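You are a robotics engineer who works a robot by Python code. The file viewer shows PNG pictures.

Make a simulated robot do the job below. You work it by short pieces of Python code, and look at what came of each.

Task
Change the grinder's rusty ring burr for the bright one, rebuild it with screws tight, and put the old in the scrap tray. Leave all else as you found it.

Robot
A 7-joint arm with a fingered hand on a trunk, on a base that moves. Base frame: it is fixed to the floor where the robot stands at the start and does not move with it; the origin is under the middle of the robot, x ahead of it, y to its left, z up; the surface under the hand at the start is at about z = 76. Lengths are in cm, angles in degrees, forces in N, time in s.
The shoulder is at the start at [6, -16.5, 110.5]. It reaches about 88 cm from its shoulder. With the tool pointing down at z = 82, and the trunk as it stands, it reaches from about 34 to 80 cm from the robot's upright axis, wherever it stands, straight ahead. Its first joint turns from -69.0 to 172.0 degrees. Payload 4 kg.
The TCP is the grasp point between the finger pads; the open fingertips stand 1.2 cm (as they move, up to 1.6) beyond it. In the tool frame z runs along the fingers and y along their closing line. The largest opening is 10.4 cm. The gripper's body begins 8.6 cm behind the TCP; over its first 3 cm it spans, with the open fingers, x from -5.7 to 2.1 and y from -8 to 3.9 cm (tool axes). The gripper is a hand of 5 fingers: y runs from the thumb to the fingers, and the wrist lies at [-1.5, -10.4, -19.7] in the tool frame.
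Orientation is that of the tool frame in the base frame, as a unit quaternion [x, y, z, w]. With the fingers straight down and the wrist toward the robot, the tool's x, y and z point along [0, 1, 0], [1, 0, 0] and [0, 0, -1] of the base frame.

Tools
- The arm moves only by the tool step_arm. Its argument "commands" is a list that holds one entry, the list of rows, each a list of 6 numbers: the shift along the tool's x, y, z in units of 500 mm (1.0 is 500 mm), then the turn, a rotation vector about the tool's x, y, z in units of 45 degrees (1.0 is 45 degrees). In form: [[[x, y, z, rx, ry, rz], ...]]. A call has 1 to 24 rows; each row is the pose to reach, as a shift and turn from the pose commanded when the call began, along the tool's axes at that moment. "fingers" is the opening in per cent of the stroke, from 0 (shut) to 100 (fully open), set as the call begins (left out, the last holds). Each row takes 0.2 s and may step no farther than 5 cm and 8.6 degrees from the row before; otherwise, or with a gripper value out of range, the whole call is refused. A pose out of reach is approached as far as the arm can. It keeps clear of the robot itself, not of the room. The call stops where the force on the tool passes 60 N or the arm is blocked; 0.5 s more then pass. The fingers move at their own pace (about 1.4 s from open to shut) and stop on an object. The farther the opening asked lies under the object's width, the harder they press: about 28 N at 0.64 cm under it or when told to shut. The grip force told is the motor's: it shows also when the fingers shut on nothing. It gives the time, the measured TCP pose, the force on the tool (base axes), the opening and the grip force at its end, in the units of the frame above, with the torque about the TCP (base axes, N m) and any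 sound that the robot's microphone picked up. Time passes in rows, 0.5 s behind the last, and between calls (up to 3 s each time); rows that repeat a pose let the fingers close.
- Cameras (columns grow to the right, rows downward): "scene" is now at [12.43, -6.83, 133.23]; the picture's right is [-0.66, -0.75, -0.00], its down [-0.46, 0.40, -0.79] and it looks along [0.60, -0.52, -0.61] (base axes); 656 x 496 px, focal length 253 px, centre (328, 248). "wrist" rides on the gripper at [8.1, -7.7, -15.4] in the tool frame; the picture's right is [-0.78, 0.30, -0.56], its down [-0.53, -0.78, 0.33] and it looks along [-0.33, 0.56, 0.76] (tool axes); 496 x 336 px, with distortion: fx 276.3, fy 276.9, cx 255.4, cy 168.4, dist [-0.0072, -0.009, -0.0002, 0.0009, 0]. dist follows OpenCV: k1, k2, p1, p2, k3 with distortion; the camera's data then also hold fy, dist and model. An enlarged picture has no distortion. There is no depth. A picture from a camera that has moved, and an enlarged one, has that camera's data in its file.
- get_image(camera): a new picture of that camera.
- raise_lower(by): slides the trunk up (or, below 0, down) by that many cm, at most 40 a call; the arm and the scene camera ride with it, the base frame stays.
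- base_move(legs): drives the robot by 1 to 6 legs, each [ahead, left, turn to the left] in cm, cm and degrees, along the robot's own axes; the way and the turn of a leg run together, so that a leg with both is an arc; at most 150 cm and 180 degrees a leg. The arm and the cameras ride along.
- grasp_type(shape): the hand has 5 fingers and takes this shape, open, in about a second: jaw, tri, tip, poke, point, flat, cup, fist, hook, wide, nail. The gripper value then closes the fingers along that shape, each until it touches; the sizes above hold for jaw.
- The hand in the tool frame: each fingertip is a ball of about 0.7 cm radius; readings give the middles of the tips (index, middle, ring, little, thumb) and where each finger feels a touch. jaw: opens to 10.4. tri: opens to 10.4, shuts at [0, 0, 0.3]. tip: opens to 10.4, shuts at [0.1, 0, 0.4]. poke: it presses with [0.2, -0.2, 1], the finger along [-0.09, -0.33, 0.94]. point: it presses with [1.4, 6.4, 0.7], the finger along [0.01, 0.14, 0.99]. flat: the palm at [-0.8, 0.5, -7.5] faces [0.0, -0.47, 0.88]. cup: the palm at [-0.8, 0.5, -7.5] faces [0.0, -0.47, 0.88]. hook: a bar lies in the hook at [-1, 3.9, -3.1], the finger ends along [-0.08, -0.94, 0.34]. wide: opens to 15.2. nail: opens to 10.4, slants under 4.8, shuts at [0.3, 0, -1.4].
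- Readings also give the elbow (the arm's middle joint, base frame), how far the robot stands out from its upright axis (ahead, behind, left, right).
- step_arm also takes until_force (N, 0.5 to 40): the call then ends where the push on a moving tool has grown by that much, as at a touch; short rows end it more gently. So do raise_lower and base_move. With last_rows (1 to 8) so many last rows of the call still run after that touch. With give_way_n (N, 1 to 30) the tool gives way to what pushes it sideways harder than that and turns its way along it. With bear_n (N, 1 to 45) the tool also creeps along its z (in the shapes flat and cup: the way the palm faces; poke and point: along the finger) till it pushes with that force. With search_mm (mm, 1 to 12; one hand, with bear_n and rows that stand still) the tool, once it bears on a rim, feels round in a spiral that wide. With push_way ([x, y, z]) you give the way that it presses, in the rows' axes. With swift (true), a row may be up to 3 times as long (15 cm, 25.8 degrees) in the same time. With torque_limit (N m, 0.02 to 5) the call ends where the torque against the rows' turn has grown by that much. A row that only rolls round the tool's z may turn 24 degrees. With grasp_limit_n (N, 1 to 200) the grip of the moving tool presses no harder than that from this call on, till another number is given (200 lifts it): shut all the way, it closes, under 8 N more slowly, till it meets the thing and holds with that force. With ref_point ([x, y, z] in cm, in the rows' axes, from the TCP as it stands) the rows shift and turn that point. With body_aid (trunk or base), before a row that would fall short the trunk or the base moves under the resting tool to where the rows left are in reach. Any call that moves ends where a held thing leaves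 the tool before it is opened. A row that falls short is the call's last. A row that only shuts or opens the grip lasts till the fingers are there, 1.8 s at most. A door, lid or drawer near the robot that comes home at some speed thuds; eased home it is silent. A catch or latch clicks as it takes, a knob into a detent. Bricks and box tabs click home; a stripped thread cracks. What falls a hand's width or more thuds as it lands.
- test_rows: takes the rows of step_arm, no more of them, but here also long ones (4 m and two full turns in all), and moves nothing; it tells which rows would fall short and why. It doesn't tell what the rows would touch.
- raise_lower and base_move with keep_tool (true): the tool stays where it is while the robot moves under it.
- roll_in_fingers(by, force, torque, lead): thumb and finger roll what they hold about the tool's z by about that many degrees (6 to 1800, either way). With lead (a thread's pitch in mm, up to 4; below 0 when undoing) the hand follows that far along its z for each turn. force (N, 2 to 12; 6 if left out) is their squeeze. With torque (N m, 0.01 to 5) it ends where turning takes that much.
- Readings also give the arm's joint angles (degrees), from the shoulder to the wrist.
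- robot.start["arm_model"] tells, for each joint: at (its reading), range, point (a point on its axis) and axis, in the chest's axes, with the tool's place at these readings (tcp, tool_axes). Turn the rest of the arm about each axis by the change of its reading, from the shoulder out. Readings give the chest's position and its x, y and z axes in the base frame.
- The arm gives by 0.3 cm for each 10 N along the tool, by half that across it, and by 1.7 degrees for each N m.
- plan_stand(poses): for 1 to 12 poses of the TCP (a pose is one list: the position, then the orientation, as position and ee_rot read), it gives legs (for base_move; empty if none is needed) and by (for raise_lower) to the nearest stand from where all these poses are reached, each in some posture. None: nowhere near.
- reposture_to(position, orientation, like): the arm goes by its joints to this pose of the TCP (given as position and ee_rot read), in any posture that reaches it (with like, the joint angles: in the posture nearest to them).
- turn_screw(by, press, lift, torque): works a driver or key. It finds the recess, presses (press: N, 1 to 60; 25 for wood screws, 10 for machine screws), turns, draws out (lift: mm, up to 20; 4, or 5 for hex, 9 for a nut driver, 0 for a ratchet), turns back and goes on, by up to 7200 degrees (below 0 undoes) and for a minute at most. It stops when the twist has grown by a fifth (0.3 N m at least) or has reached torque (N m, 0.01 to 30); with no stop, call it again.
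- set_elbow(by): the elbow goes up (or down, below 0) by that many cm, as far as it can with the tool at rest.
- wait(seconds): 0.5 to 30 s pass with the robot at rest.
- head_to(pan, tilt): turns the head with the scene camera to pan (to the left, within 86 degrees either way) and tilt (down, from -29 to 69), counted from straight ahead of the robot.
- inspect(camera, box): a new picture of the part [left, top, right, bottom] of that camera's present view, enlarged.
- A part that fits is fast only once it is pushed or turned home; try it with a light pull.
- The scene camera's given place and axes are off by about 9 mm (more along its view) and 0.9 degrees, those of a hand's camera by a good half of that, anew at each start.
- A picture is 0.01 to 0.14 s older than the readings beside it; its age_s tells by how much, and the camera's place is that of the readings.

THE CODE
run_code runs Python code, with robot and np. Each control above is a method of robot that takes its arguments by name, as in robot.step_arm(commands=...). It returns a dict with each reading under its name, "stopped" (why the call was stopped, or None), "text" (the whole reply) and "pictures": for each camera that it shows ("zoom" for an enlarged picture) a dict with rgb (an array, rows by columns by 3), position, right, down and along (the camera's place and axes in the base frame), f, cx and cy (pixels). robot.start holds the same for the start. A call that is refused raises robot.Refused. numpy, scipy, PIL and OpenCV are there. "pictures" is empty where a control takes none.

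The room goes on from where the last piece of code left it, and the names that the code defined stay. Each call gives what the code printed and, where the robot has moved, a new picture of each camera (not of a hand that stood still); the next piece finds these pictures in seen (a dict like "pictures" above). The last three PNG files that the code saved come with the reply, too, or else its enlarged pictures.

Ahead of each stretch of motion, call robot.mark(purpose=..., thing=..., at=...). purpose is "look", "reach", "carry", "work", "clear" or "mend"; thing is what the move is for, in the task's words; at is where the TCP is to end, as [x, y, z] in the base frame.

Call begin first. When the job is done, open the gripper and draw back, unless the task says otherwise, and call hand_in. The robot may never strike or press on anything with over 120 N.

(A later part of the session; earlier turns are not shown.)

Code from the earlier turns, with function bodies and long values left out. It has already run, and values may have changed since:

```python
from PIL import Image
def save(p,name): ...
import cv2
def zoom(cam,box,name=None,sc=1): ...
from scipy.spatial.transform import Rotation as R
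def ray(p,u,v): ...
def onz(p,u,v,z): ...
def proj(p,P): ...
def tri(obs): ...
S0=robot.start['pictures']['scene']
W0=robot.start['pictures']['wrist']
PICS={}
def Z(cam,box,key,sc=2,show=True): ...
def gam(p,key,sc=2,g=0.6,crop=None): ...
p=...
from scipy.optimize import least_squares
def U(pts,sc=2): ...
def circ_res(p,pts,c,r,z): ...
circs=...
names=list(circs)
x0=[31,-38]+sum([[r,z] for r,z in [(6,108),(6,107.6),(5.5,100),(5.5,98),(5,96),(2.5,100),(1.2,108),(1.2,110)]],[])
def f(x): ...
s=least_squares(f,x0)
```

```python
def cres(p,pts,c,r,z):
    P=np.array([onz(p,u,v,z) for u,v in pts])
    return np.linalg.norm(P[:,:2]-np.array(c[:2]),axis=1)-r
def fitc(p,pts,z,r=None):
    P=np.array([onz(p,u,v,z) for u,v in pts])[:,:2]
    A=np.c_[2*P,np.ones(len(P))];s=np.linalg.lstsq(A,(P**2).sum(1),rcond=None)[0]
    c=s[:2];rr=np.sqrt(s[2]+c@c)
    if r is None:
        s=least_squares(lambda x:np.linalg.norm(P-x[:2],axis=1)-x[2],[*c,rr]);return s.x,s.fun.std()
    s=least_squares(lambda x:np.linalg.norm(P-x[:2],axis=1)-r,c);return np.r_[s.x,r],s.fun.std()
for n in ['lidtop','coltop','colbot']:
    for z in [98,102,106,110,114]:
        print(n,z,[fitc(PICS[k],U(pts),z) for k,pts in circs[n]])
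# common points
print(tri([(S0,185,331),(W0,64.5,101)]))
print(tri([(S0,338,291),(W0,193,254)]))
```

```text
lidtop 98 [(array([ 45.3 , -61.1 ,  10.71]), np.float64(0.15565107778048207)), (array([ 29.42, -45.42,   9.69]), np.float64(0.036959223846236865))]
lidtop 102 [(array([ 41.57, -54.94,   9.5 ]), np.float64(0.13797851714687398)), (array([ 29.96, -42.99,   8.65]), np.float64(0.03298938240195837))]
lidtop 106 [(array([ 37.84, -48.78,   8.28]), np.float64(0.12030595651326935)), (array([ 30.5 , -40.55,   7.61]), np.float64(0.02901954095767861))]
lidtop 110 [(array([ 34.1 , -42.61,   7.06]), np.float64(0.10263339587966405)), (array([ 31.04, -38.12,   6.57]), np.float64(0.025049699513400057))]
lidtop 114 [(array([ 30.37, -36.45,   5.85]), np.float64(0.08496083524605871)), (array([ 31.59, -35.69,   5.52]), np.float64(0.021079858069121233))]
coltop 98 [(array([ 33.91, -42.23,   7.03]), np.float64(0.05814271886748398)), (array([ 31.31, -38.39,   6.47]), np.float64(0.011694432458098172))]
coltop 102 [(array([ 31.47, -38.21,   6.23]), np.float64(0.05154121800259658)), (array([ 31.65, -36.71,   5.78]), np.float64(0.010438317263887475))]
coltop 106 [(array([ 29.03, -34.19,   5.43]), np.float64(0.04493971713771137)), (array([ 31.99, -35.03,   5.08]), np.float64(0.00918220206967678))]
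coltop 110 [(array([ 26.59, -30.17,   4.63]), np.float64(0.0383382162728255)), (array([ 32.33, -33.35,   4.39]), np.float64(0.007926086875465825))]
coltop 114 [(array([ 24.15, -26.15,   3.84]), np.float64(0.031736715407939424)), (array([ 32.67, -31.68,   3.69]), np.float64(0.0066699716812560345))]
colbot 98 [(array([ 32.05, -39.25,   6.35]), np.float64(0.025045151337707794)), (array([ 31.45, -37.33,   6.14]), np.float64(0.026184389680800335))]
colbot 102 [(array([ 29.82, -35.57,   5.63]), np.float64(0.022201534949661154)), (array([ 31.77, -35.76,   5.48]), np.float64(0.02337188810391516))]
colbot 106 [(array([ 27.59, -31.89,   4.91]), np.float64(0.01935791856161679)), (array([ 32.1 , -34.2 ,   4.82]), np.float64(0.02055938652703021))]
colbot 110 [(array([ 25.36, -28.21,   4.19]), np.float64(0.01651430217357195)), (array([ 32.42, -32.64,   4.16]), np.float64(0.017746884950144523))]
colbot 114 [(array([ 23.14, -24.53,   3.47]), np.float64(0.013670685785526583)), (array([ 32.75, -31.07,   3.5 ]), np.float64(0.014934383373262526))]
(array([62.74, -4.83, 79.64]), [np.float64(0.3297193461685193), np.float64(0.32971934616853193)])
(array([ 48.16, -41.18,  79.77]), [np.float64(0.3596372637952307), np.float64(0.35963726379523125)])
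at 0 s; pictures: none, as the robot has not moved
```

```python
AM=robot.start['arm_model']
AP=np.array(AM['point']);AA=np.array(AM['axis']);AA/=np.linalg.norm(AA,axis=1)[:,None];Q0=np.array(AM['at']);RNG=np.array(AM['range'])
T0=np.array(AM['tcp']);R0=np.array(AM['tool_axes']).T
def fk(q,full=False):
    Rm=np.eye(3);t=np.zeros(3);pts=[]
    for i in range(7):
        pts.append(Rm@AP[i]+t)
        Ri=R.from_rotvec(AA[i]*np.radians(q[i]-Q0[i])).as_matrix()
        t=t+Rm@(AP[i]-Ri@AP[i]);Rm=Rm@Ri
    if full: return Rm@T0+t,Rm@R0,np.array(pts)
    return Rm@T0+t,Rm@R0
def Rdown(yaw):
    return R.from_euler('z',yaw,degrees=True).as_matrix()@np.array([[0,1,0],[1,0,0],[0,0,-1.]])
def ik(P,Rm,chest=(0.14,-0.37,110.44),head=0,q0=None,w=0.02):
    H=R.from_euler('z',head,degrees=True).as_matrix()
    Pc=H.T@(np.array(P)-np.array(chest));Rc=H.T@Rm
    mid=RNG.mean(1);half=(RNG[:,1]-RNG[:,0])/2
    def f(q):
        p,r=fk(q);return np.r_[p-Pc,R.from_matrix(r@Rc.T).as_rotvec()*30,w*10*((q-mid)/half)**3]
    s=least_squares(f,np.clip(Q0 if q0 is None else q0,RNG[:,0]+.1,RNG[:,1]-.1),bounds=(RNG[:,0],RNG[:,1]))
    return s.x,np.linalg.norm(s.fun[:6])
print(np.linalg.norm(AP[3]-AP[1]),np.linalg.norm(AP[5]-AP[3]),np.linalg.norm(T0-AP[5]))
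for up in [0,10,20]:
  for n,P,yaw in [('hop',(31,-37,122),-25),('plate',(31,-37,98),-25),('drv',(31,-37,117),-25),('rack',(54,-4,94),0),('drvhome',(57,-65,100),-40),('burr',(80,0,78),10),('tray',(33,-85,82),-65),('tabR',(28,-60,80),-45),('tabL',(42,-22,80),-10)]:
    q,e=ik(P,Rdown(yaw),chest=(0.14,-0.37,110.44+up));print(up,n,q.round(0),round(e,2),(fk(q,True)[2][3]+[0,0,110.44+up]).round(0))
p=Z('scene',[212,278,262,316],'c1',show=False);gam(p,'c1',g=0.8)
p=Z('scene',[176,288,226,326],'c2',show=False);gam(p,'c2',g=0.8)
p=Z('scene',[228,250,288,295],'c3',show=False);gam(p,'c3',g=0.8)
```

```text
34.05391020132637 32.06635620085326 22.374463122050546
0 hop [ 41. 123.   3. 115. 111. -91.  44.] 0.0 [ -5. -45. 126.]
0 plate [ 73. 120. -60. 144.  78. -70.  57.] 0.18 [ -8. -46. 116.]
0 drv [ 49. 121.  -8. 123. 107. -87.  47.] 0.0 [ -6. -45. 123.]
0 rack [-60. 147.  60. 114.  69. -63.  88.] 0.0 [ 32. -33. 124.]
0 drvhome [-44. 118.  25.  53. 105. -50.  24.] 0.0 [ 19. -46. 121.]
0 burr [-66. 147.  43.  90.  65. -22.  71.] 19.71 [ 33. -33. 121.]
0 tray [ 10.  77.   3.  36.  63. -52.  16.] 0.0 [  9. -49. 104.]
0 tabR [ 39. 118. -83. 110.  44. -24.  83.] 0.0 [ -3. -47. 122.]
0 tabL [-53. 124.  20. 137.  29. -56. 113.] 0.0 [ 23. -44. 121.]
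10 hop [ 57. 120. -20. 131. 101. -84.  49.] 0.0 [ -7. -46. 131.]
10 plate [ 48. 120. -68. 144.  50. -48.  75.] 0.98 [ -5. -47. 131.]
10 drv [ 65. 119. -35. 137.  94. -80.  52.] 0.0 [ -7. -46. 129.]
10 rack [-66. 147.  50. 116.  53. -54.  99.] 2.36 [ 33. -33. 131.]
10 drvhome [ 68.  71. -58.  56.  63. -62.  26.] 0.0 [ 18. -48. 117.]
10 burr [-66. 147.  36.  94.  49. -18.  88.] 25.16 [ 33. -34. 131.]
10 tray [ 34.  64.  15.  13.  37. -42.  -2.] 0.03 [ 16. -47. 109.]
10 tabR [ 36. 105. -93. 102.  13. -23. 113.] 0.0 [  2. -49. 126.]
10 tabL [ 19.  65. -54. 127.  15. -68.  76.] 0.0 [ 12. -46. 106.]
20 hop [ 72. 119. -49. 142.  85. -75.  54.] 0.0 [ -8. -47. 137.]
20 plate [ 33. 108. -76. 140.  16. -48. 101.] 0.0 [  2. -49. 138.]
20 drv [ 71. 120. -61. 144.  76. -68.  57.] 0.41 [ -8. -46. 137.]
20 rack [-66. 147.  36. 117.  39. -41. 112.] 7.9 [ 33. -34. 141.]
20 drvhome [ 51.  66. -47.  52.  59. -52.  27.] 0.0 [ 18. -47. 122.]
20 burr [-66. 147.  24.  95. 164.  10. -27.] 32.14 [ 33. -34. 141.]
20 tray [ 29.  59. -11.   7.  66. -27.  -2.] 3.13 [ 16. -45. 116.]
20 tabR [  2.  90. -69.  88. -10. -23. 140.] 0.0 [  7. -50. 129.]
20 tabL [  5.  53. -46. 112.   4. -58.  71.] 0.0 [  9. -43. 109.]
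at 0 s; pictures: c1.png, c2.png, c3.png
```

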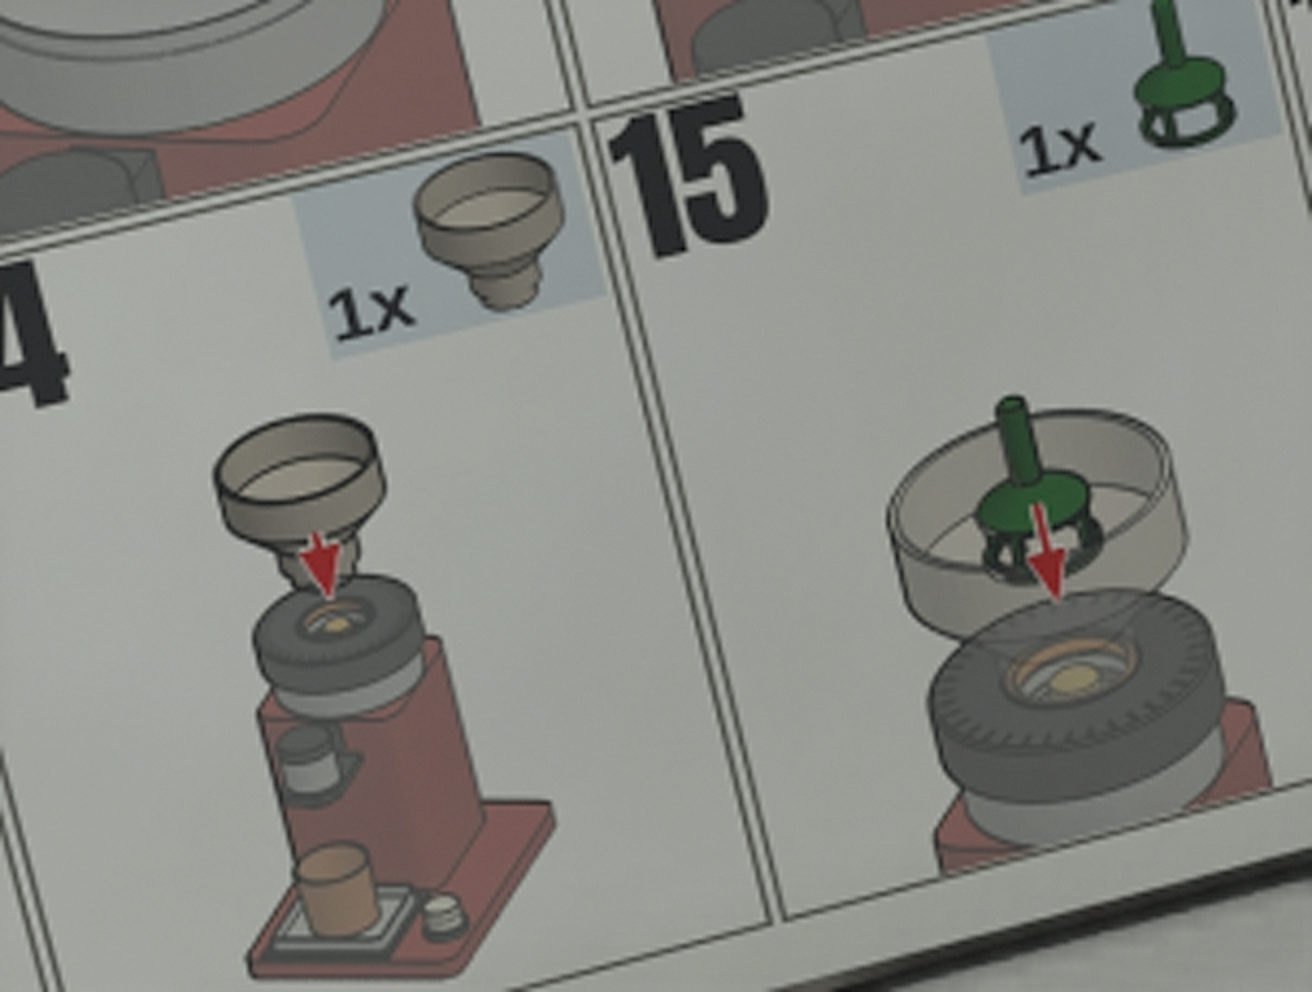

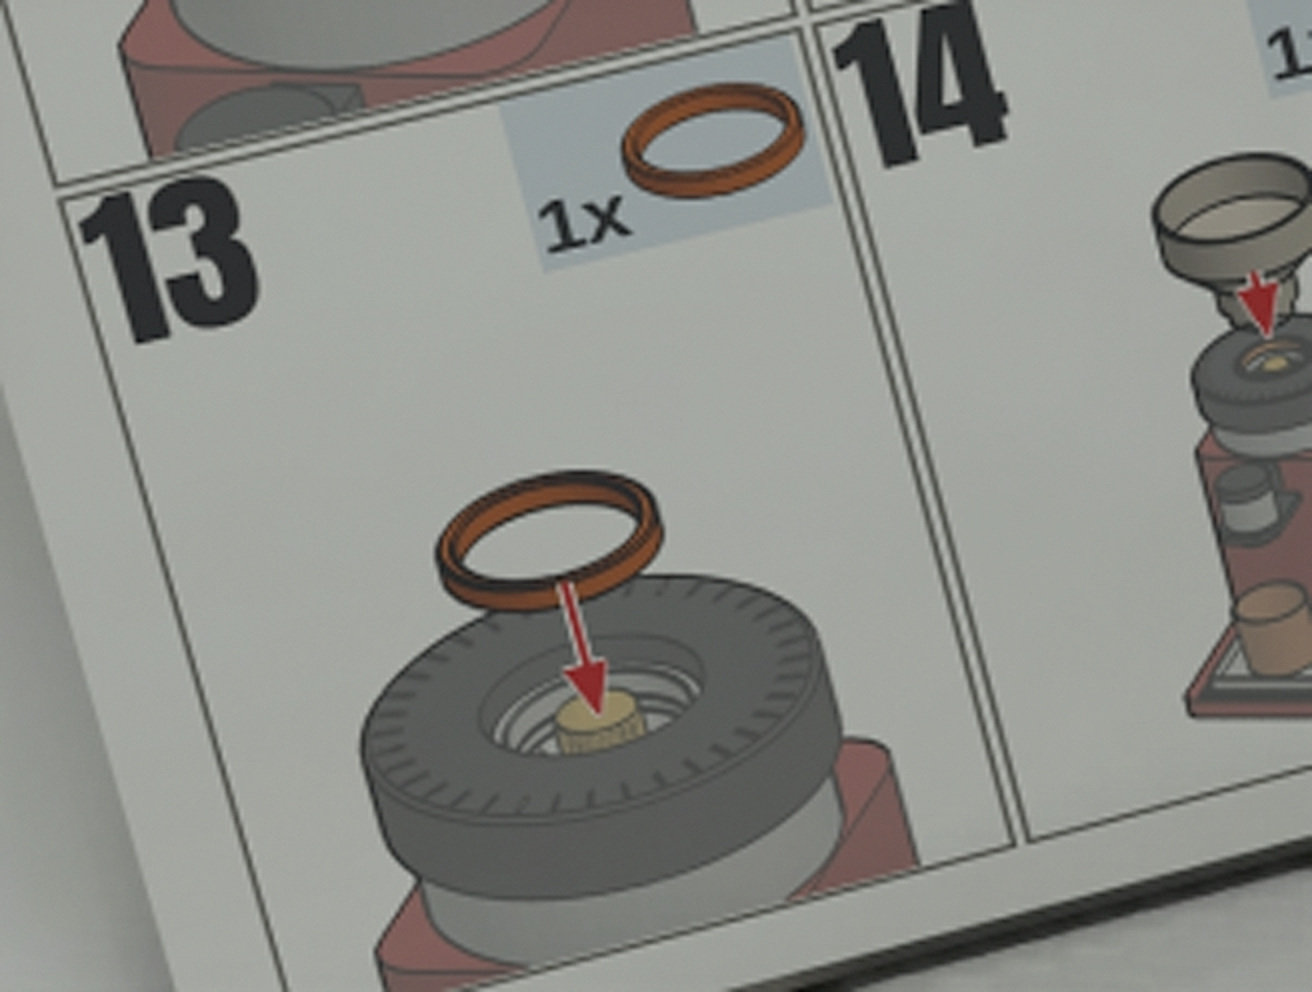

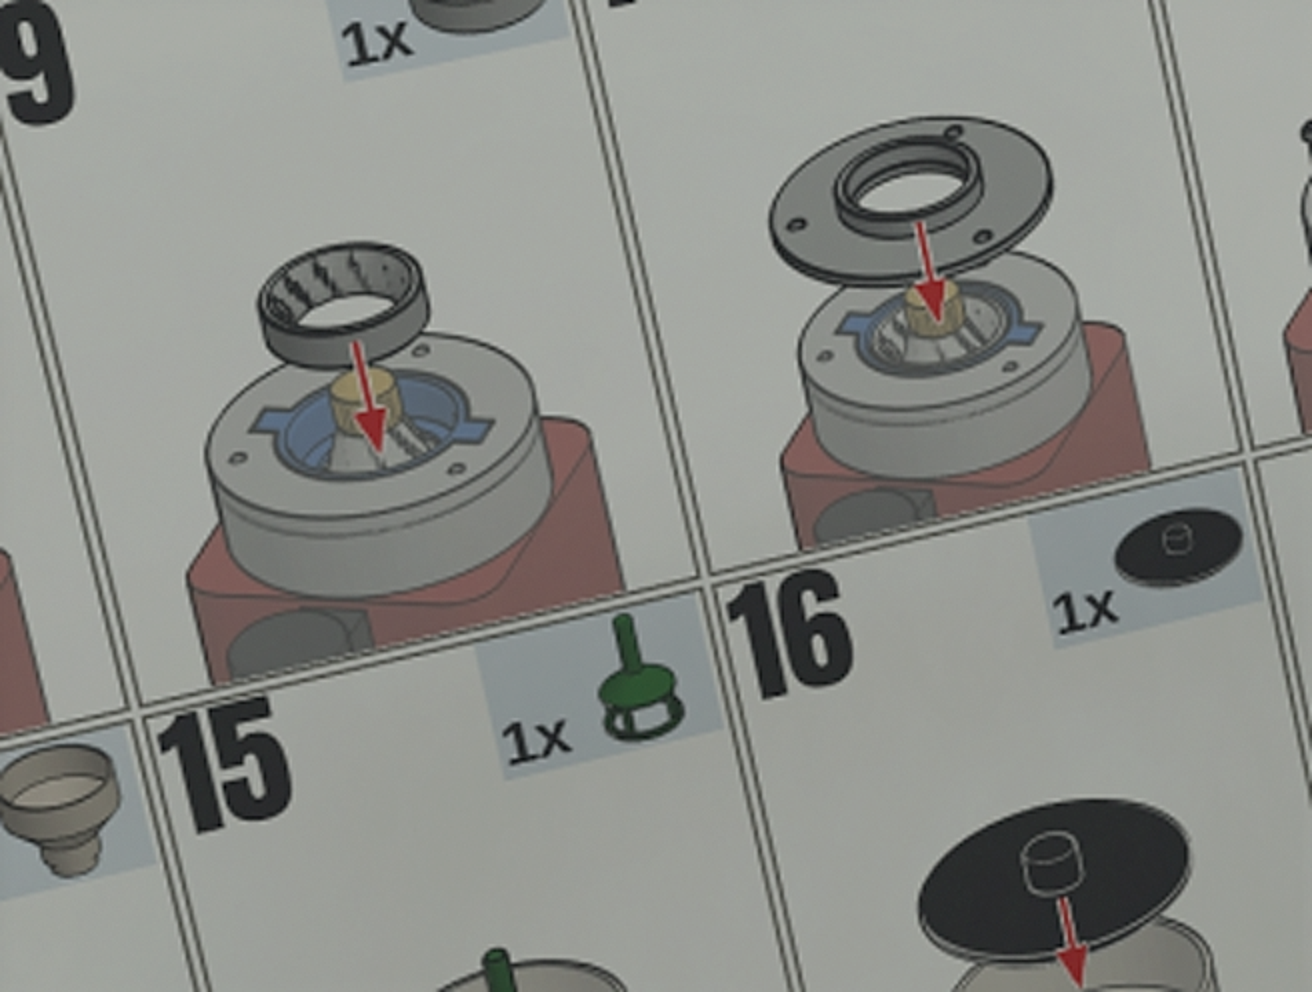

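```python
def best_ik(P,Rm,chest,head=0):
    best=None
    for q0 in [Q0,[20,60,-40,110,30,-60,60],[50,100,-50,130,60,-60,60],[0,60,0,60,30,-40,30]]:
        q,e=ik(P,Rm,chest,head,np.array(q0,float))
        m=np.minimum(q-RNG[:,0],RNG[:,1]-q).min()
        sc=m-100*e
        if best is None or sc>best[0]: best=(sc,q,e,m)
    return best
for up in [0,10,20,30]:
  for yaw in [-20,0,20,40]:
    o=[]
    for z in [100,110,120,128]:
        sc,q,e,m=best_ik((31,-37,z),Rdown(yaw),(0.14,-0.37,110.44+up));o.append((z,round(m),round(e,1)))
    print(up,yaw,o)
def quat(Rm): return R.from_matrix(Rm).as_quat().tolist()
for n,P,yaw in [('hop',(31,-37,122),0),('plate',(31,-37,100),0),('rack',(54,-4,94),10),('drvhome',(57,-65,100),-25),('burr',(80,0,78),10),('tray',(33,-85,82),-65)]:
    r=robot.plan_stand(poses=[list(P)+quat(Rdown(yaw))]);print(n,r['text'])
```

```text
0 -20 [(100, 2, np.float64(0.0)), (110, 12, np.float64(0.0)), (120, 26, np.float64(0.0)), (128, 19, np.float64(0.0))]
0 0 [(100, 7, np.float64(0.0)), (110, 16, np.float64(0.0)), (120, 28, np.float64(0.0)), (128, 21, np.float64(0.0))]
0 20 [(100, 14, np.float64(0.0)), (110, 22, np.float64(0.0)), (120, 26, np.float64(0.0)), (128, 19, np.float64(0.0))]
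0 40 [(100, 21, np.float64(0.0)), (110, 29, np.float64(0.0)), (120, 22, np.float64(0.0)), (128, 14, np.float64(0.0))]
10 -20 [(100, 0, np.float64(0.6)), (110, 2, np.float64(0.0)), (120, 12, np.float64(0.0)), (128, 23, np.float64(0.0))]
10 0 [(100, 4, np.float64(0.0)), (110, 7, np.float64(0.0)), (120, 16, np.float64(0.0)), (128, 27, np.float64(0.0))]
10 20 [(100, 11, np.float64(0.0)), (110, 14, np.float64(0.0)), (120, 22, np.float64(0.0)), (128, 28, np.float64(0.0))]
10 40 [(100, 18, np.float64(0.0)), (110, 21, np.float64(0.0)), (120, 29, np.float64(0.0)), (128, 24, np.float64(0.0))]
20 -20 [(100, 3, np.float64(0.0)), (110, 0, np.float64(0.6)), (120, 2, np.float64(0.0)), (128, 9, np.float64(0.0))]
20 0 [(100, 8, np.float64(0.0)), (110, 4, np.float64(0.0)), (120, 7, np.float64(0.0)), (128, 14, np.float64(0.0))]
20 20 [(100, 14, np.float64(0.0)), (110, 11, np.float64(0.0)), (120, 14, np.float64(0.0)), (128, 20, np.float64(0.0))]
20 40 [(100, 21, np.float64(0.0)), (110, 18, np.float64(0.0)), (120, 21, np.float64(0.0)), (128, 27, np.float64(0.0))]
30 -20 [(100, 14, np.float64(0.0)), (110, 3, np.float64(0.0)), (120, 0, np.float64(0.6)), (128, 1, np.float64(0.0))]
30 0 [(100, 18, np.float64(0.0)), (110, 8, np.float64(0.0)), (120, 4, np.float64(0.0)), (128, 6, np.float64(0.0))]
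30 20 [(100, 24, np.float64(0.0)), (110, 14, np.float64(0.0)), (120, 11, np.float64(0.0)), (128, 12, np.float64(0.0))]
30 40 [(100, 30, np.float64(0.0)), (110, 21, np.float64(0.0)), (120, 18, np.float64(0.0)), (128, 20, np.float64(0.0))]
hop legs: []
by: 0.0
plate legs: []
by: 0.0
rack legs: []
by: 0.0
drvhome legs: [[7.5, -7.5, 0.0]]
by: 0.0
burr legs: [[15.0, 0.0, 0.0]]
by: 0.0
tray legs: [[0.0, -15.0, 0.0]]
by: 0.0
at 0 s; pictures: scene, wrist
```

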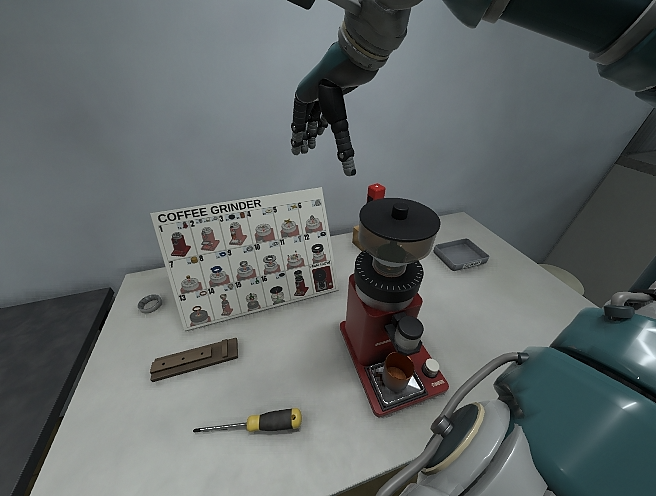

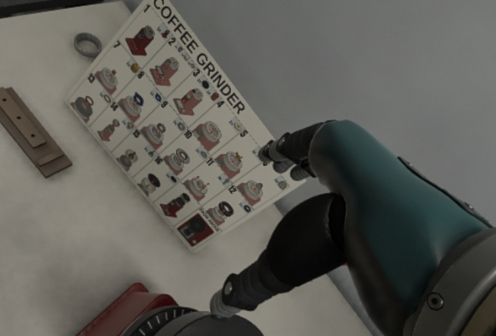

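```python
REF=Z('scene',[145,180,345,335],'ref',show=False)
gref=cv2.cvtColor(np.asarray(REF['rgb']).astype(np.uint8),cv2.COLOR_RGB2GRAY)
cornersREF=np.array([(25,106),(574,24),(629,354),(134,483)],np.float32) # TL,TR,BR,BL
mask=np.zeros_like(gref);cv2.fillConvexPoly(mask,cornersREF.astype(np.int32),255);mask=cv2.erode(mask,np.ones((25,25),np.uint8))
FEAT=cv2.goodFeaturesToTrack(gref,150,0.05,18,mask=mask)[:,0];print(len(FEAT))
def gray(p): return cv2.cvtColor(np.asarray(p['rgb']).astype(np.uint8),cv2.COLOR_RGB2GRAY)
def match_card(p,H,search=14,hw=13,minc=0.8):
    # H: ref->p
    g=gray(p);out=[]
    for it in range(2):
        w=cv2.warpPerspective(g,H,(gref.shape[1],gref.shape[0]),flags=cv2.INTER_LINEAR|cv2.WARP_INVERSE_MAP)
        v=cv2.warpPerspective(np.full_like(g,255),H,(gref.shape[1],gref.shape[0]),flags=cv2.INTER_NEAREST|cv2.WARP_INVERSE_MAP)
        gr=cv2.GaussianBlur(gref,(0,0),1.0);w=cv2.GaussianBlur(w,(0,0),0.7)
        out=[];S=search if it==0 else 4
        for i,(x,y) in enumerate(FEAT.astype(int)):
            if y-hw-S<0 or x-hw-S<0 or y+hw+S>=w.shape[0] or x+hw+S>=w.shape[1]: continue
            if v[y-hw-2:y+hw+3,x-hw-2:x+hw+3].min()==0: continue
            m=cv2.matchTemplate(w[y-hw-S:y+hw+S+1,x-hw-S:x+hw+S+1],gr[y-hw:y+hw+1,x-hw:x+hw+1],cv2.TM_CCOEFF_NORMED)
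            _,c,_,(a,b)=cv2.minMaxLoc(m)
            if c<minc or a in(0,2*S) or b in(0,2*S): continue
            dx=0.5*(m[b,a-1]-m[b,a+1])/(m[b,a-1]-2*c+m[b,a+1]);dy=0.5*(m[b-1,a]-m[b+1,a])/(m[b-1,a]-2*c+m[b+1,a])
            q=cv2.perspectiveTransform(np.array([[[x+a-S+dx,y+b-S+dy]]],float),H)[0,0]
            out.append((i,*q))
        out=np.array(out)
        if len(out)<8: return None
        H2,inl=cv2.findHomography(FEAT[out[:,0].astype(int)].astype(float),out[:,1:],cv2.RANSAC,1.5 if it==0 else 0.8)
        if H2 is None: return None
        H=H2;out=out[inl[:,0]>0]
        if len(out)<8: return None
    return out
p=Z('wrist',[50,0,330,260],'w0_card',show=True)
print(p['rgb'].shape,p['f'],p['cx'],p['cy'])
def w2z(pz,pw,uv):
    o,d=ray(pw,*uv);return proj(pz,o+d*50)
src=np.array([(134,483),(629,354),(574,24),(25,106)],np.float32)
dst=np.array([w2z(p,W0,q) for q in [(64.5,101),(193,254),(305,182),(150,-12)]],np.float32)
print(dst)
```

```text
150
(331, 496, 3) 347.1 331.1 214.4
[[ 89.3  129.25]
 [252.55 321.9 ]
 [393.4  231.42]
 [197.55 -13.49]]
at 0 s; pictures: w0_card.png
```

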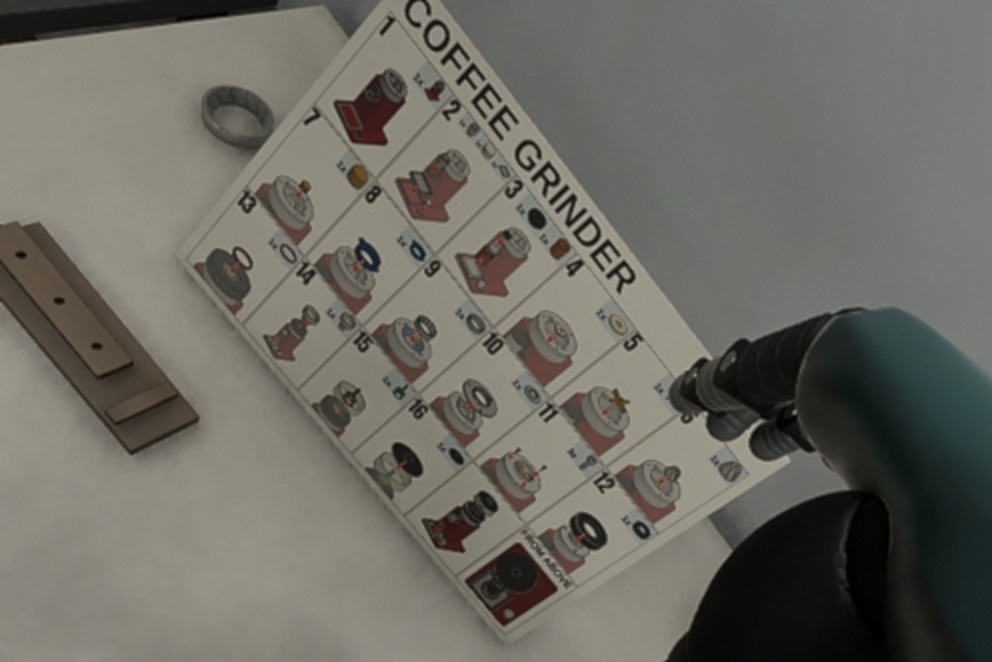

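```python
H=cv2.getPerspectiveTransform(src,dst)
m=match_card(PICS['w0_card'],H,minc=0.7);print(len(m))
CARD={'w0_card':m}
OFF={'scene':np.zeros(6),'wrist':np.zeros(6)}
def cor(p,off=None):
    o=(OFF if off is None else off)[p['cam']]
    B=np.stack([p['right'],p['down'],p['along']],1).astype(float)
    u,_,vt=np.linalg.svd(B);B=u@vt
    B2=B@R.from_rotvec(np.radians(o[3:])).as_matrix()
    q={k:v for k,v in p.items()}
    q['position']=np.array(p['position'])+B@o[:3];q['right'],q['down'],q['along']=B2.T
    return q
def rays(p,uv):
    uv=np.atleast_2d(np.array(uv,float))
    if p.get('dist') is not None:
        K=np.array([[p['f'],0,p['cx']],[0,p.get('fy',p['f']),p['cy']],[0,0,1]])
        xy=cv2.undistortPoints(uv[:,None],K,np.array(p['dist'],float))[:,0]
    else: xy=(uv-[p['cx'],p['cy']])/p['f']
    d=np.array(p['along'])+xy[:,:1]*np.array(p['right'])+xy[:,1:]*np.array(p['down'])
    return np.array(p['position'],float),d
def onzs(p,uv,z):
    o,d=rays(p,uv);return o+d*((z-o[2])/d[:,2])[:,None]
# landmarks: name -> list of (key,u,v) ; circles: name -> (axis, [(key,pts)])
LM={};LMT=set();CIR={}
for n in ['lidtop','coltop','colbot']:
    CIR[n]=('G',[(k,U(p)) for k,p in circs[n]])
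VAL={'ax_G':np.array([31,-37.]),'c_lidtop':np.array([5.8,113.5]),'c_coltop':np.array([5.7,103.5]),'c_colbot':np.array([5.7,101]),'card':None,'zt':np.array([76.])}
def card_pts(pl,ref):
    o,d=rays(ref,FEAT.astype(int));n=np.array([1,pl[0],pl[1]]);t=(pl[2]-o@n)/(d@n);return o+d*t[:,None]
VAL['card']=np.array([-0.42,-0.4,35.])
POSEJ={}
EXTRA=[]
def BA(verbose=True,sig_pose=0.04):
    keys=['card','zt']+[k for k in VAL if k.startswith(('ax_','c_','x_'))]
    for n in LM:
        if 'l_'+n not in VAL:
            VAL['l_'+n]=tri([(cor(PICS[k]),u,v) for k,u,v in LM[n]])[0] if len(LM[n])>1 else onz(cor(PICS[LM[n][0][0]]),*LM[n][0][1:],76)
        keys.append('l_'+n)
    x0=np.concatenate([OFF['scene'],OFF['wrist']]+[VAL[k] for k in keys])
    def unpack(x):
        off={'scene':x[:6],'wrist':x[6:12]};i=12;V={}
        for k in keys: V[k]=x[i:i+len(VAL[k])];i+=len(VAL[k])
        return off,V
    def f(x,rep=False):
        off,V=unpack(x);C={}
        def cp(k):
            if k not in C: C[k]=cor(PICS[k],off)
            return C[k]
        o=[('ps',off['scene']/np.array([.45,.45,.7,.52,.52,.52])),('pw',off['wrist']/np.array([.27,.27,.4,.3,.3,.3])),('zt',(V['zt']-76)/1.0)]
        P=card_pts(V['card'],cp('ref'))
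        for k,m in CARD.items():
            p=cp(k);e=(proj(p,P[m[:,0].astype(int)])-m[:,1:])/p['f']
            o.append(('card_'+k,(e/0.001/np.sqrt(max(len(m)/8,1))).ravel()))
        for n,obs in LM.items():
            for k,u,v in obs:
                p=cp(k);o.append(('l_'+n+'_'+k,(proj(p,V['l_'+n])-[u,v])/p['f']/0.0015))
            if n in LMT: o.append(('t_'+n,(V['l_'+n][2:]-V['zt'])/0.1))
        for n,(ax,obs) in CIR.items():
            r,z=V['c_'+n]
            for k,pts in obs:
                Q=onzs(cp(k),pts,z);o.append(('c_'+n+'_'+k,(np.linalg.norm(Q[:,:2]-V['ax_'+ax],axis=1)-r)/0.08/np.sqrt(max(len(pts)/6,1))))
        for g in EXTRA: o+=g(cp,V)
        if rep: return o
        return np.concatenate([a for _,a in o])
    s=least_squares(f,x0,loss='soft_l1',f_scale=2.0)
    off,V=unpack(s.x);OFF.update(off);VAL.update(V)
    sd=np.sqrt(np.diag(np.linalg.pinv(s.jac.T@s.jac)));so,sV=unpack(sd)
    if verbose:
        for c in off: print(c,off[c],'+-',so[c])
        for k in keys: print(k,V[k],'+-',sV[k])
        print({n:round(float(np.sqrt((a**2).mean())),1) for n,a in f(s.x,True)})
p=Z('scene',[140,325,250,408],'s0_rack');p=Z('wrist',[0,70,110,190],'w0_rack')
```

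```text
147
at 0 s; pictures: s0_rack.png, w0_rack.png
```

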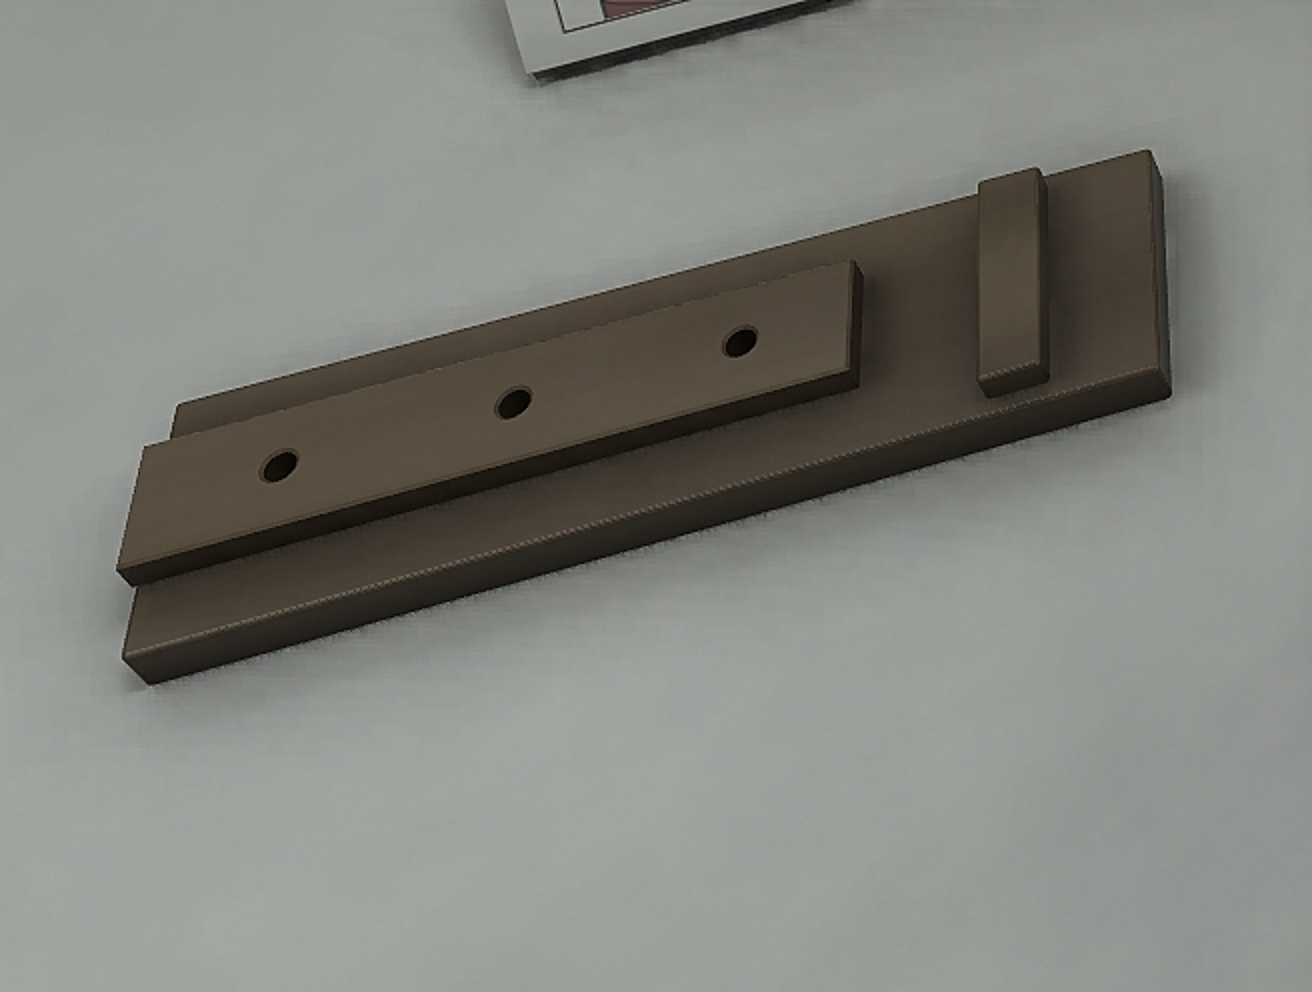

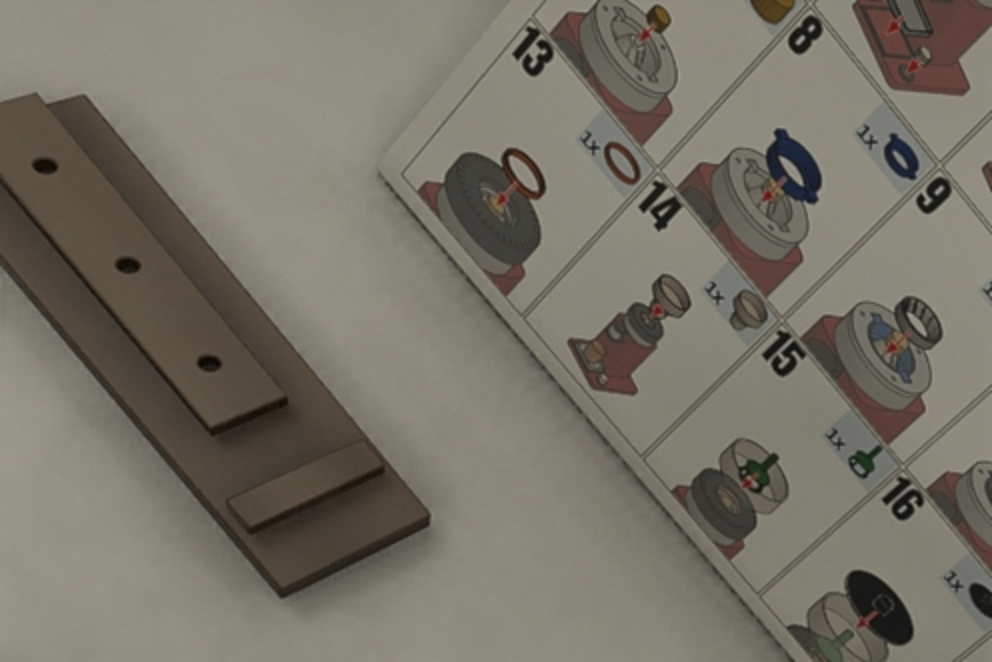

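```python
def addlm(n,key,u,v,sc=2):
    q=U([(u,v)],sc)[0];LM.setdefault(n,[]).append((key,q[0],q[1]))
for n,a,b in [('h1',(279,466),(44,165)),('h2',(514,402),(127,264)),('h3',(740,341),(209,363)),('rackFR',(1171,397),(282,598))]:
    addlm(n,'s0_rack',*a);addlm(n,'w0_rack',*b)
LMT.add('rackFR')
BA()
print(card_pts(VAL['card'],cor(REF))[:3])
def cardcorner():
    o,d=rays(cor(REF),cornersREF);pl=VAL['card'];n=np.array([1,pl[0],pl[1]]);t=(pl[2]-o@n)/(d@n);return o+d*t[:,None]
print(cardcorner())
```

```text
scene [-0.17  0.36  1.14 -1.1  -0.25 -0.42] +- [0.28 0.37 0.55 0.32 0.26 0.23]
wrist [ 0.1   0.   -0.38 -0.14  0.04  0.03] +- [0.26 0.24 0.41 0.24 0.24 0.24]
card [-0.4  -0.62 18.11] +- [0.01 0.01 1.51]
zt [76.05] +- [0.88]
ax_G [ 31.23 -37.1 ] +- [0.34 0.38]
c_lidtop [  5.99 111.89] +- [0.1  0.43]
c_coltop [  6.   101.41] +- [0.1  0.55]
c_colbot [ 6.02 98.68] +- [0.11 0.59]
l_h1 [57.19  2.23 77.98] +- [0.57 0.57 0.9 ]
l_h2 [55.65 -1.41 78.01] +- [0.55 0.52 0.9 ]
l_h3 [54.11 -5.04 77.99] +- [0.53 0.48 0.9 ]
l_rackFR [ 49.03 -10.85  76.05] +- [0.47 0.42 0.89]
{'ps': 1.2, 'pw': 0.5, 'zt': 0.0, 'card_w0_card': 0.1, 'l_h1_s0_rack': 0.1, 'l_h1_w0_rack': 0.1, 'l_h2_s0_rack': 0.2, 'l_h2_w0_rack': 0.2, 'l_h3_s0_rack': 0.0, 'l_h3_w0_rack': 0.0, 'l_rackFR_s0_rack': 0.1, 'l_rackFR_w0_rack': 0.1, 't_rackFR': 0.0, 'c_lidtop_s0_lid': 0.8, 'c_lidtop_w0_lid': 0.5, 'c_coltop_s0_col': 0.2, 'c_coltop_w0_lid': 0.3, 'c_colbot_s0_col': 0.3, 'c_colbot_w0_lid': 0.4}
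[[ 63.25 -40.41  99.34]
 [ 55.14 -37.71  84.46]
 [ 58.53 -39.47  91.09]]
[[ 77.6   -9.08 102.31]
 [ 62.33 -47.36 102.36]
 [ 48.63 -42.03  76.7 ]
 [ 63.93  -3.76  76.7 ]]
at 0 s; pictures: none, as the robot has not moved
```

```python
def rz(key,pts,sc=2,ax='G',x0=(3,105)):
    p=cor(PICS[key]);s=least_squares(lambda x:np.linalg.norm(onzs(p,U(pts,sc),x[1])[:,:2]-VAL['ax_'+ax],axis=1)-x[0],x0);return s.x,s.fun.std().round(3)
for n,x0 in [('lidbot',(6,111.5)),('housebot',(5.5,96)),('colin',(3,101)),('knobbot',(1.2,112)),('knobtop',(1.2,114))]:
    print(n,rz(*circs[n][0],x0=x0))
print('hopper cyl bottom',rz('s0_lid',[(195,575),(230,650),(330,760),(420,815),(560,855),(700,875),(850,862),(1000,800),(1055,750)],x0=(6,108)))
print('guard disc',rz('s0_lid',[(427,725),(470,660),(560,634),(700,672),(762,765),(700,838),(600,845),(480,800)],x0=(2.4,105)))
PICS['S0']=dict(S0,cam='scene');PICS['W0']=dict(W0,cam='wrist')
def topview(p,z,xr,yr,res=0.1,name='top.png',grid=10,g=0.8,pts=()):
    xs=np.arange(xr[1],xr[0],-res);ys=np.arange(yr[1],yr[0],-res)
    X,Y=np.meshgrid(xs,ys,indexing='ij');P=np.stack([X,Y,np.full_like(X,z)],-1)
    uv=proj(p,P.reshape(-1,3)).reshape(*X.shape,2).astype(np.float32)
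    im=cv2.remap(np.asarray(p['rgb']).astype(np.uint8),uv[...,0],uv[...,1],cv2.INTER_CUBIC)
    im=np.ascontiguousarray(((im/255.)**g*255).astype(np.uint8))
    if grid:
        for x in np.arange(np.ceil(xr[0]/grid)*grid,xr[1],grid):
            r_=int(round((xr[1]-x)/res));im[r_:r_+1,::3]=(255,255,0);cv2.putText(im,'%g'%x,(2,r_-2),0,0.4,(255,255,0))
        for y in np.arange(np.ceil(yr[0]/grid)*grid,yr[1],grid):
            c_=int(round((yr[1]-y)/res));im[::3,c_:c_+1]=(255,255,0);cv2.putText(im,'%g'%y,(c_+2,12),0,0.4,(255,255,0))
    for q in pts: cv2.drawMarker(im,(int(round((yr[1]-q[1])/res)),int(round((xr[1]-q[0])/res))),(255,0,255),cv2.MARKER_CROSS,12)
    if name: Image.fromarray(im).save(name)
    return im
topview(cor(PICS['S0']),76,(-10,105),(-120,45),0.14)
```

```text
lidbot (array([  5.73, 111.28]), np.float64(0.058))
housebot (array([ 5.61, 95.86]), np.float64(0.008))
colin (array([  2.9, 101.6]), np.float64(0.015))
knobbot (array([  1.14, 111.9 ]), np.float64(0.004))
knobtop (array([  1.12, 113.65]), np.float64(0.017))
hopper cyl bottom (array([  5.87, 107.52]), np.float64(0.065))
guard disc (array([  2.36, 104.87]), np.float64(0.043))
at 0 s; pictures: top.png
```

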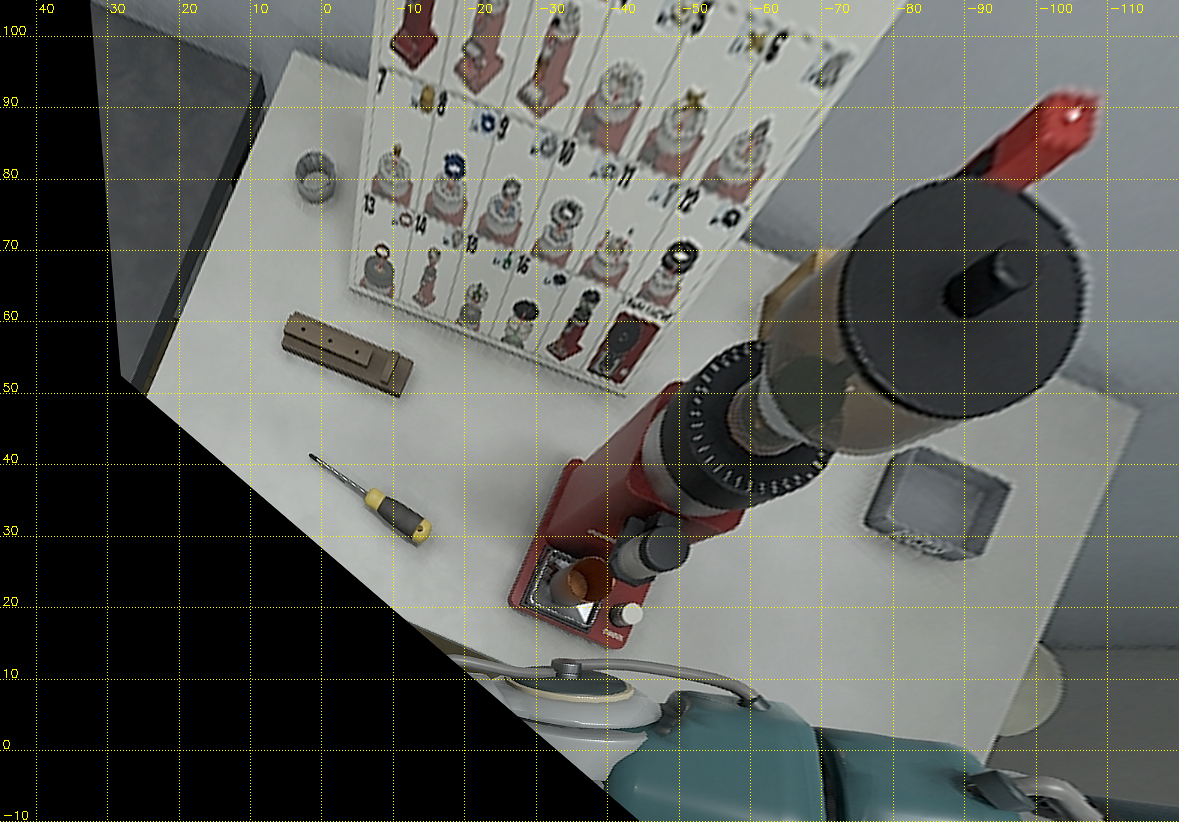

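```python
from scipy.spatial.transform import Slerp
LAST=robot.start
LOG=[]
def upd(r,show=True):
    global LAST
    LAST=r;LOG.append({k:v for k,v in r.items() if k!='pictures'})
    if show: brief(r)
    return r
def cur():
    return np.array(LAST['position'],float),R.from_quat(LAST['ee_rot']).as_matrix()
def yawtilt(Rm):
    y=np.degrees(np.arctan2(Rm[1,1],Rm[0,1]));return round(y,2),np.degrees(Rm[:2,2]).round(2)
def brief(r):
    std={'stopped','text','clock','position','ee_rot','contact_force','ft_torque','gripper_width','finger_force','shape','fingertips','joint angles','elbow','trunk travel left (down, up)','robot x, y, heading','stands out','chest position','chest axes','head pan, tilt','pictures'}
    print('t',r.get('clock'),'P',r['position'],'yaw/tilt',yawtilt(R.from_quat(r['ee_rot']).as_matrix()),'F',r['contact_force'],'T',r['ft_torque'],'w',r['gripper_width'],'ff',r['finger_force'],'stop',r['stopped'])
    print('   tips',r.get('fingertips'),'q',r.get('joint angles'),'elb',r.get('elbow'),'chest',r.get('chest position'))
    ex={k:v for k,v in r.items() if k not in std}
    if ex: print('   ',ex)
    oth=[l for l in r['text'].split('\n') if l.split(':')[0] not in r]
    if oth: print('   txt:',oth)
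def torows(poses,base=None):
    P0,Rr=cur() if base is None else base
    return [[*(Rr.T@(P-P0)/50).tolist(),*(np.degrees(R.from_matrix(Rr.T@Rm).as_rotvec())/45).tolist()] for P,Rm in poses]
def plan(wps,v=3.8,w=7.0,blend=3.0,base=None,ease=True):
    # wps: list of (P,Rm or yaw); smooth path through them
    P0,Rr=cur() if base is None else base
    Ps=[P0]+[np.array(p,float) for p,_ in wps]
    Rs=[Rr]+[Rdown(r) if np.isscalar(r) else r for _,r in wps]
    seg=[max(np.linalg.norm(Ps[i+1]-Ps[i])/v,np.degrees(R.from_matrix(Rs[i].T@Rs[i+1]).magnitude())/w,1e-4) for i in range(len(wps))]
    T=np.r_[0,np.cumsum(seg)];Ps=np.array(Ps)
    rv=np.array([R.from_matrix(Rr.T@r).as_rotvec() for r in Rs]);X=np.c_[Ps,rv]
    def lin(t): return np.array([np.interp(t,T,X[:,j]) for j in range(6)])
    def at(t):
        for i in range(1,len(T)-1):
            b=min(blend/v,seg[i-1]*0.5,seg[i]*0.5)
            if abs(t-T[i])<b:
                s=(t-T[i]+b)/(2*b);return (1-s)**2*lin(T[i]-b)+2*s*(1-s)*X[i]+s*s*lin(T[i]+b)
        return lin(t)
    n=int(np.ceil(T[-1]+(1.6 if ease else 0)));n=max(n,1)
    sp=np.ones(n)
    if ease and n>=4: sp[0]=0.45;sp[1]=0.85;sp[-1]=0.35;sp[-2]=0.75
    elif ease and n>=2: sp[0]=0.8;sp[-1]=0.6
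    ts=np.cumsum(sp)/sp.sum()*T[-1]
    return [(x[:3],Rr@R.from_rotvec(x[3:]).as_matrix()) for x in map(at,ts)]
def go(wps,v=3.8,w=7.0,blend=3.0,base=None,hold=0,test=False,ease=True,show=True,**kw):
    ps=plan(wps,v,w,blend,base,ease);ps+= [ps[-1]]*hold
    rows=torows(ps,base)
    if test:
        r=robot.test_rows(commands=[rows]);print(len(rows),'rows:',r['text']);return r
    assert len(rows)<=24,len(rows)
    return upd(robot.step_arm(commands=[rows],**kw),show)
def stay(n=1,**kw): return upd(robot.step_arm(commands=[[[0]*6]*n],**kw))
def mark(purpose,thing,at): robot.mark(purpose=purpose,thing=thing,at=[float(a) for a in at])
G=VAL['ax_G'].copy()
go([((G[0],G[1],118.5),20)],test=True)
mark('reach','hopper lid',(G[0],G[1],113.4))
upd(robot.grasp_type(shape='tri'))
go([((G[0],G[1],118.5),20)],fingers=48)
```

```text
5 rows: every row is in reach
fingertips at the last pose, as now bent (base frame): [[36.4, -34.3, 118.2], [37.1, -35.9, 118.1], [37.7, -37.5, 118.5], [38.0, -39.0, 120.4], [25.7, -38.9, 118.3]]
t 0.9 P [41.99, -31.01, 119.9] yaw/tilt (np.float64(0.0), array([-0.08,  0.08])) F [-0.4, 0.0, 0.2] T [0.02, 0.01, -0.01] w 10.22 ff 0.1 stop None
   tips [[0.82, 5.82, 0.33], [-0.94, 5.89, 0.4], [-2.56, -0.79, -5.05], [-3.64, -0.88, -5.45], [0.01, -5.91, 0.11]] q [11.8, 122.7, 20.1, 108.6, 115.9, -73.4, 27.6] elb [3.99, -44.72, 129.47] chest [0.13, -0.37, 110.44]
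t 2.7 P [31.19, -37.0, 118.34] yaw/tilt (np.float64(19.79), array([ 0.06, -0.32])) F [0.3, 0.7, 0.6] T [-0.01, 0.02, 0.02] w 4.86 ff 0.1 stop None
   tips [[0.76, 3.21, 0.44], [-0.83, 3.22, 0.4], [-2.5, -0.64, -5.5], [-3.68, -0.84, -6.28], [0.0, -3.29, 0.31]] q [53.4, 84.8, 11.0, 111.0, 107.6, -114.0, 11.8] elb [9.33, -50.32, 110.36] chest [0.0, -0.46, 110.27]
    {"joints allow a turn about the tool's z of": [150.0, -40.0]}
at 3 s; pictures: scene, wrist
```

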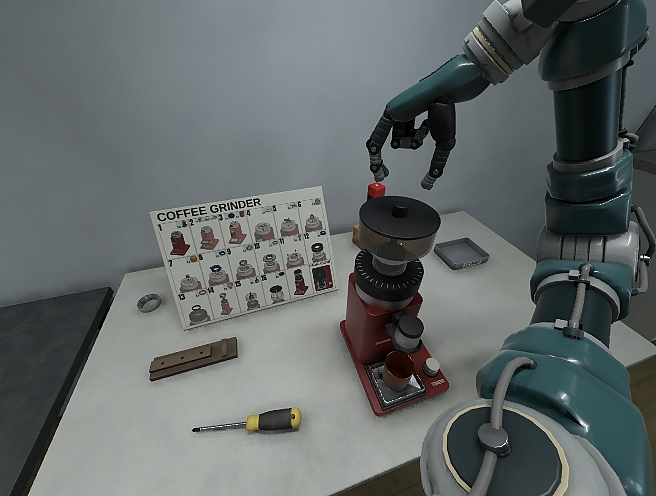

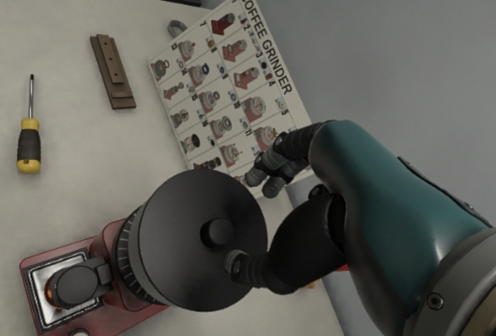

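```python
def cardH(p):
    P=cardcorner();return cv2.getPerspectiveTransform(cornersREF,proj(cor(p),P).astype(np.float32))
def rawpic(cam,key):
    p=dict(robot.get_image(camera=cam)['pictures'][cam]);p['cam']=cam;PICS[key]=p;return p
def autobox(cam,P,m=6,raw=None):
    p=raw or rawpic(cam,'_tmp');uv=proj(cor(p),np.atleast_2d(P));h,w=p['rgb'].shape[:2]
    a=uv.min(0)-m;b=uv.max(0)+m
    return [int(max(a[0],0)),int(max(a[1],0)),int(min(b[0],w)),int(min(b[1],h))]
def addcard(cam,key):
    box=autobox(cam,cardcorner())
    if box[2]-box[0]<30 or box[3]-box[1]<30: print('card not in view');return
    p=Z(cam,box,key,show=False);m=match_card(p,cardH(p),minc=0.75)
    print(key,None if m is None else len(m))
    if m is not None and len(m)>=12: CARD[key]=m
def ring(c,r,z,n=90):
    th=np.linspace(0,2*np.pi,n,endpoint=False);return np.stack([c[0]+r*np.cos(th),c[1]+r*np.sin(th),np.full_like(th,z)],1)
def overlay(key,curves=(),pts=(),sc=2,g=0.6,name=None):
    p=PICS[key];pc=cor(p)
    a=((np.asarray(p['rgb'])/255.)**g*255).astype(np.uint8)
    a=np.ascontiguousarray(cv2.resize(a,None,fx=sc,fy=sc,interpolation=cv2.INTER_CUBIC))
    cols=[(255,255,0),(0,255,255),(255,0,255),(0,255,0),(255,128,0),(80,160,255)]
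    for i,C in enumerate(curves):
        for u,v in (proj(pc,C)+0.5)*sc-0.5:
            if abs(u)<1e4 and abs(v)<1e4: cv2.circle(a,(int(round(u)),int(round(v))),1,cols[i%6],-1)
    for q in pts:
        u,v=(proj(pc,q)+0.5)*sc-0.5;cv2.drawMarker(a,(int(round(u)),int(round(v))),(255,0,0),cv2.MARKER_CROSS,14)
    Image.fromarray(a).save((name or key)+'.png')
def ZP(cam,P,rad,key,**kw):
    P=np.array(P,float);box=autobox(cam,[P+rad*np.array(d) for d in [(1,0,0),(-1,0,0),(0,1,0),(0,-1,0),(0,0,.5),(0,0,-.5)]],m=2)
    return Z(cam,box,key,show=False)
def tipsW():
    P,Rm=cur();return P+np.array(LAST['fingertips'])@Rm.T
addcard('wrist','w1_card');addcard('scene','s1_card')
ZP('wrist',(*G,111),7,'w1_lid');overlay('w1_lid',[ring(G,5.99,111.89),ring(G,1.13,113.7,30)],tipsW()[[0,1,4]])
Z('wrist',[0,25,160,185],'w1_rack')
ZP('scene',(*G,116),7,'s1_tips');overlay('s1_tips',[ring(G,5.99,111.89),ring(G,1.13,113.7,30)],tipsW()[[0,1,4]])
```

```text
w1_card 121
s1_card 150
at 3 s; pictures: w1_lid.png, w1_rack.png, s1_tips.png
```

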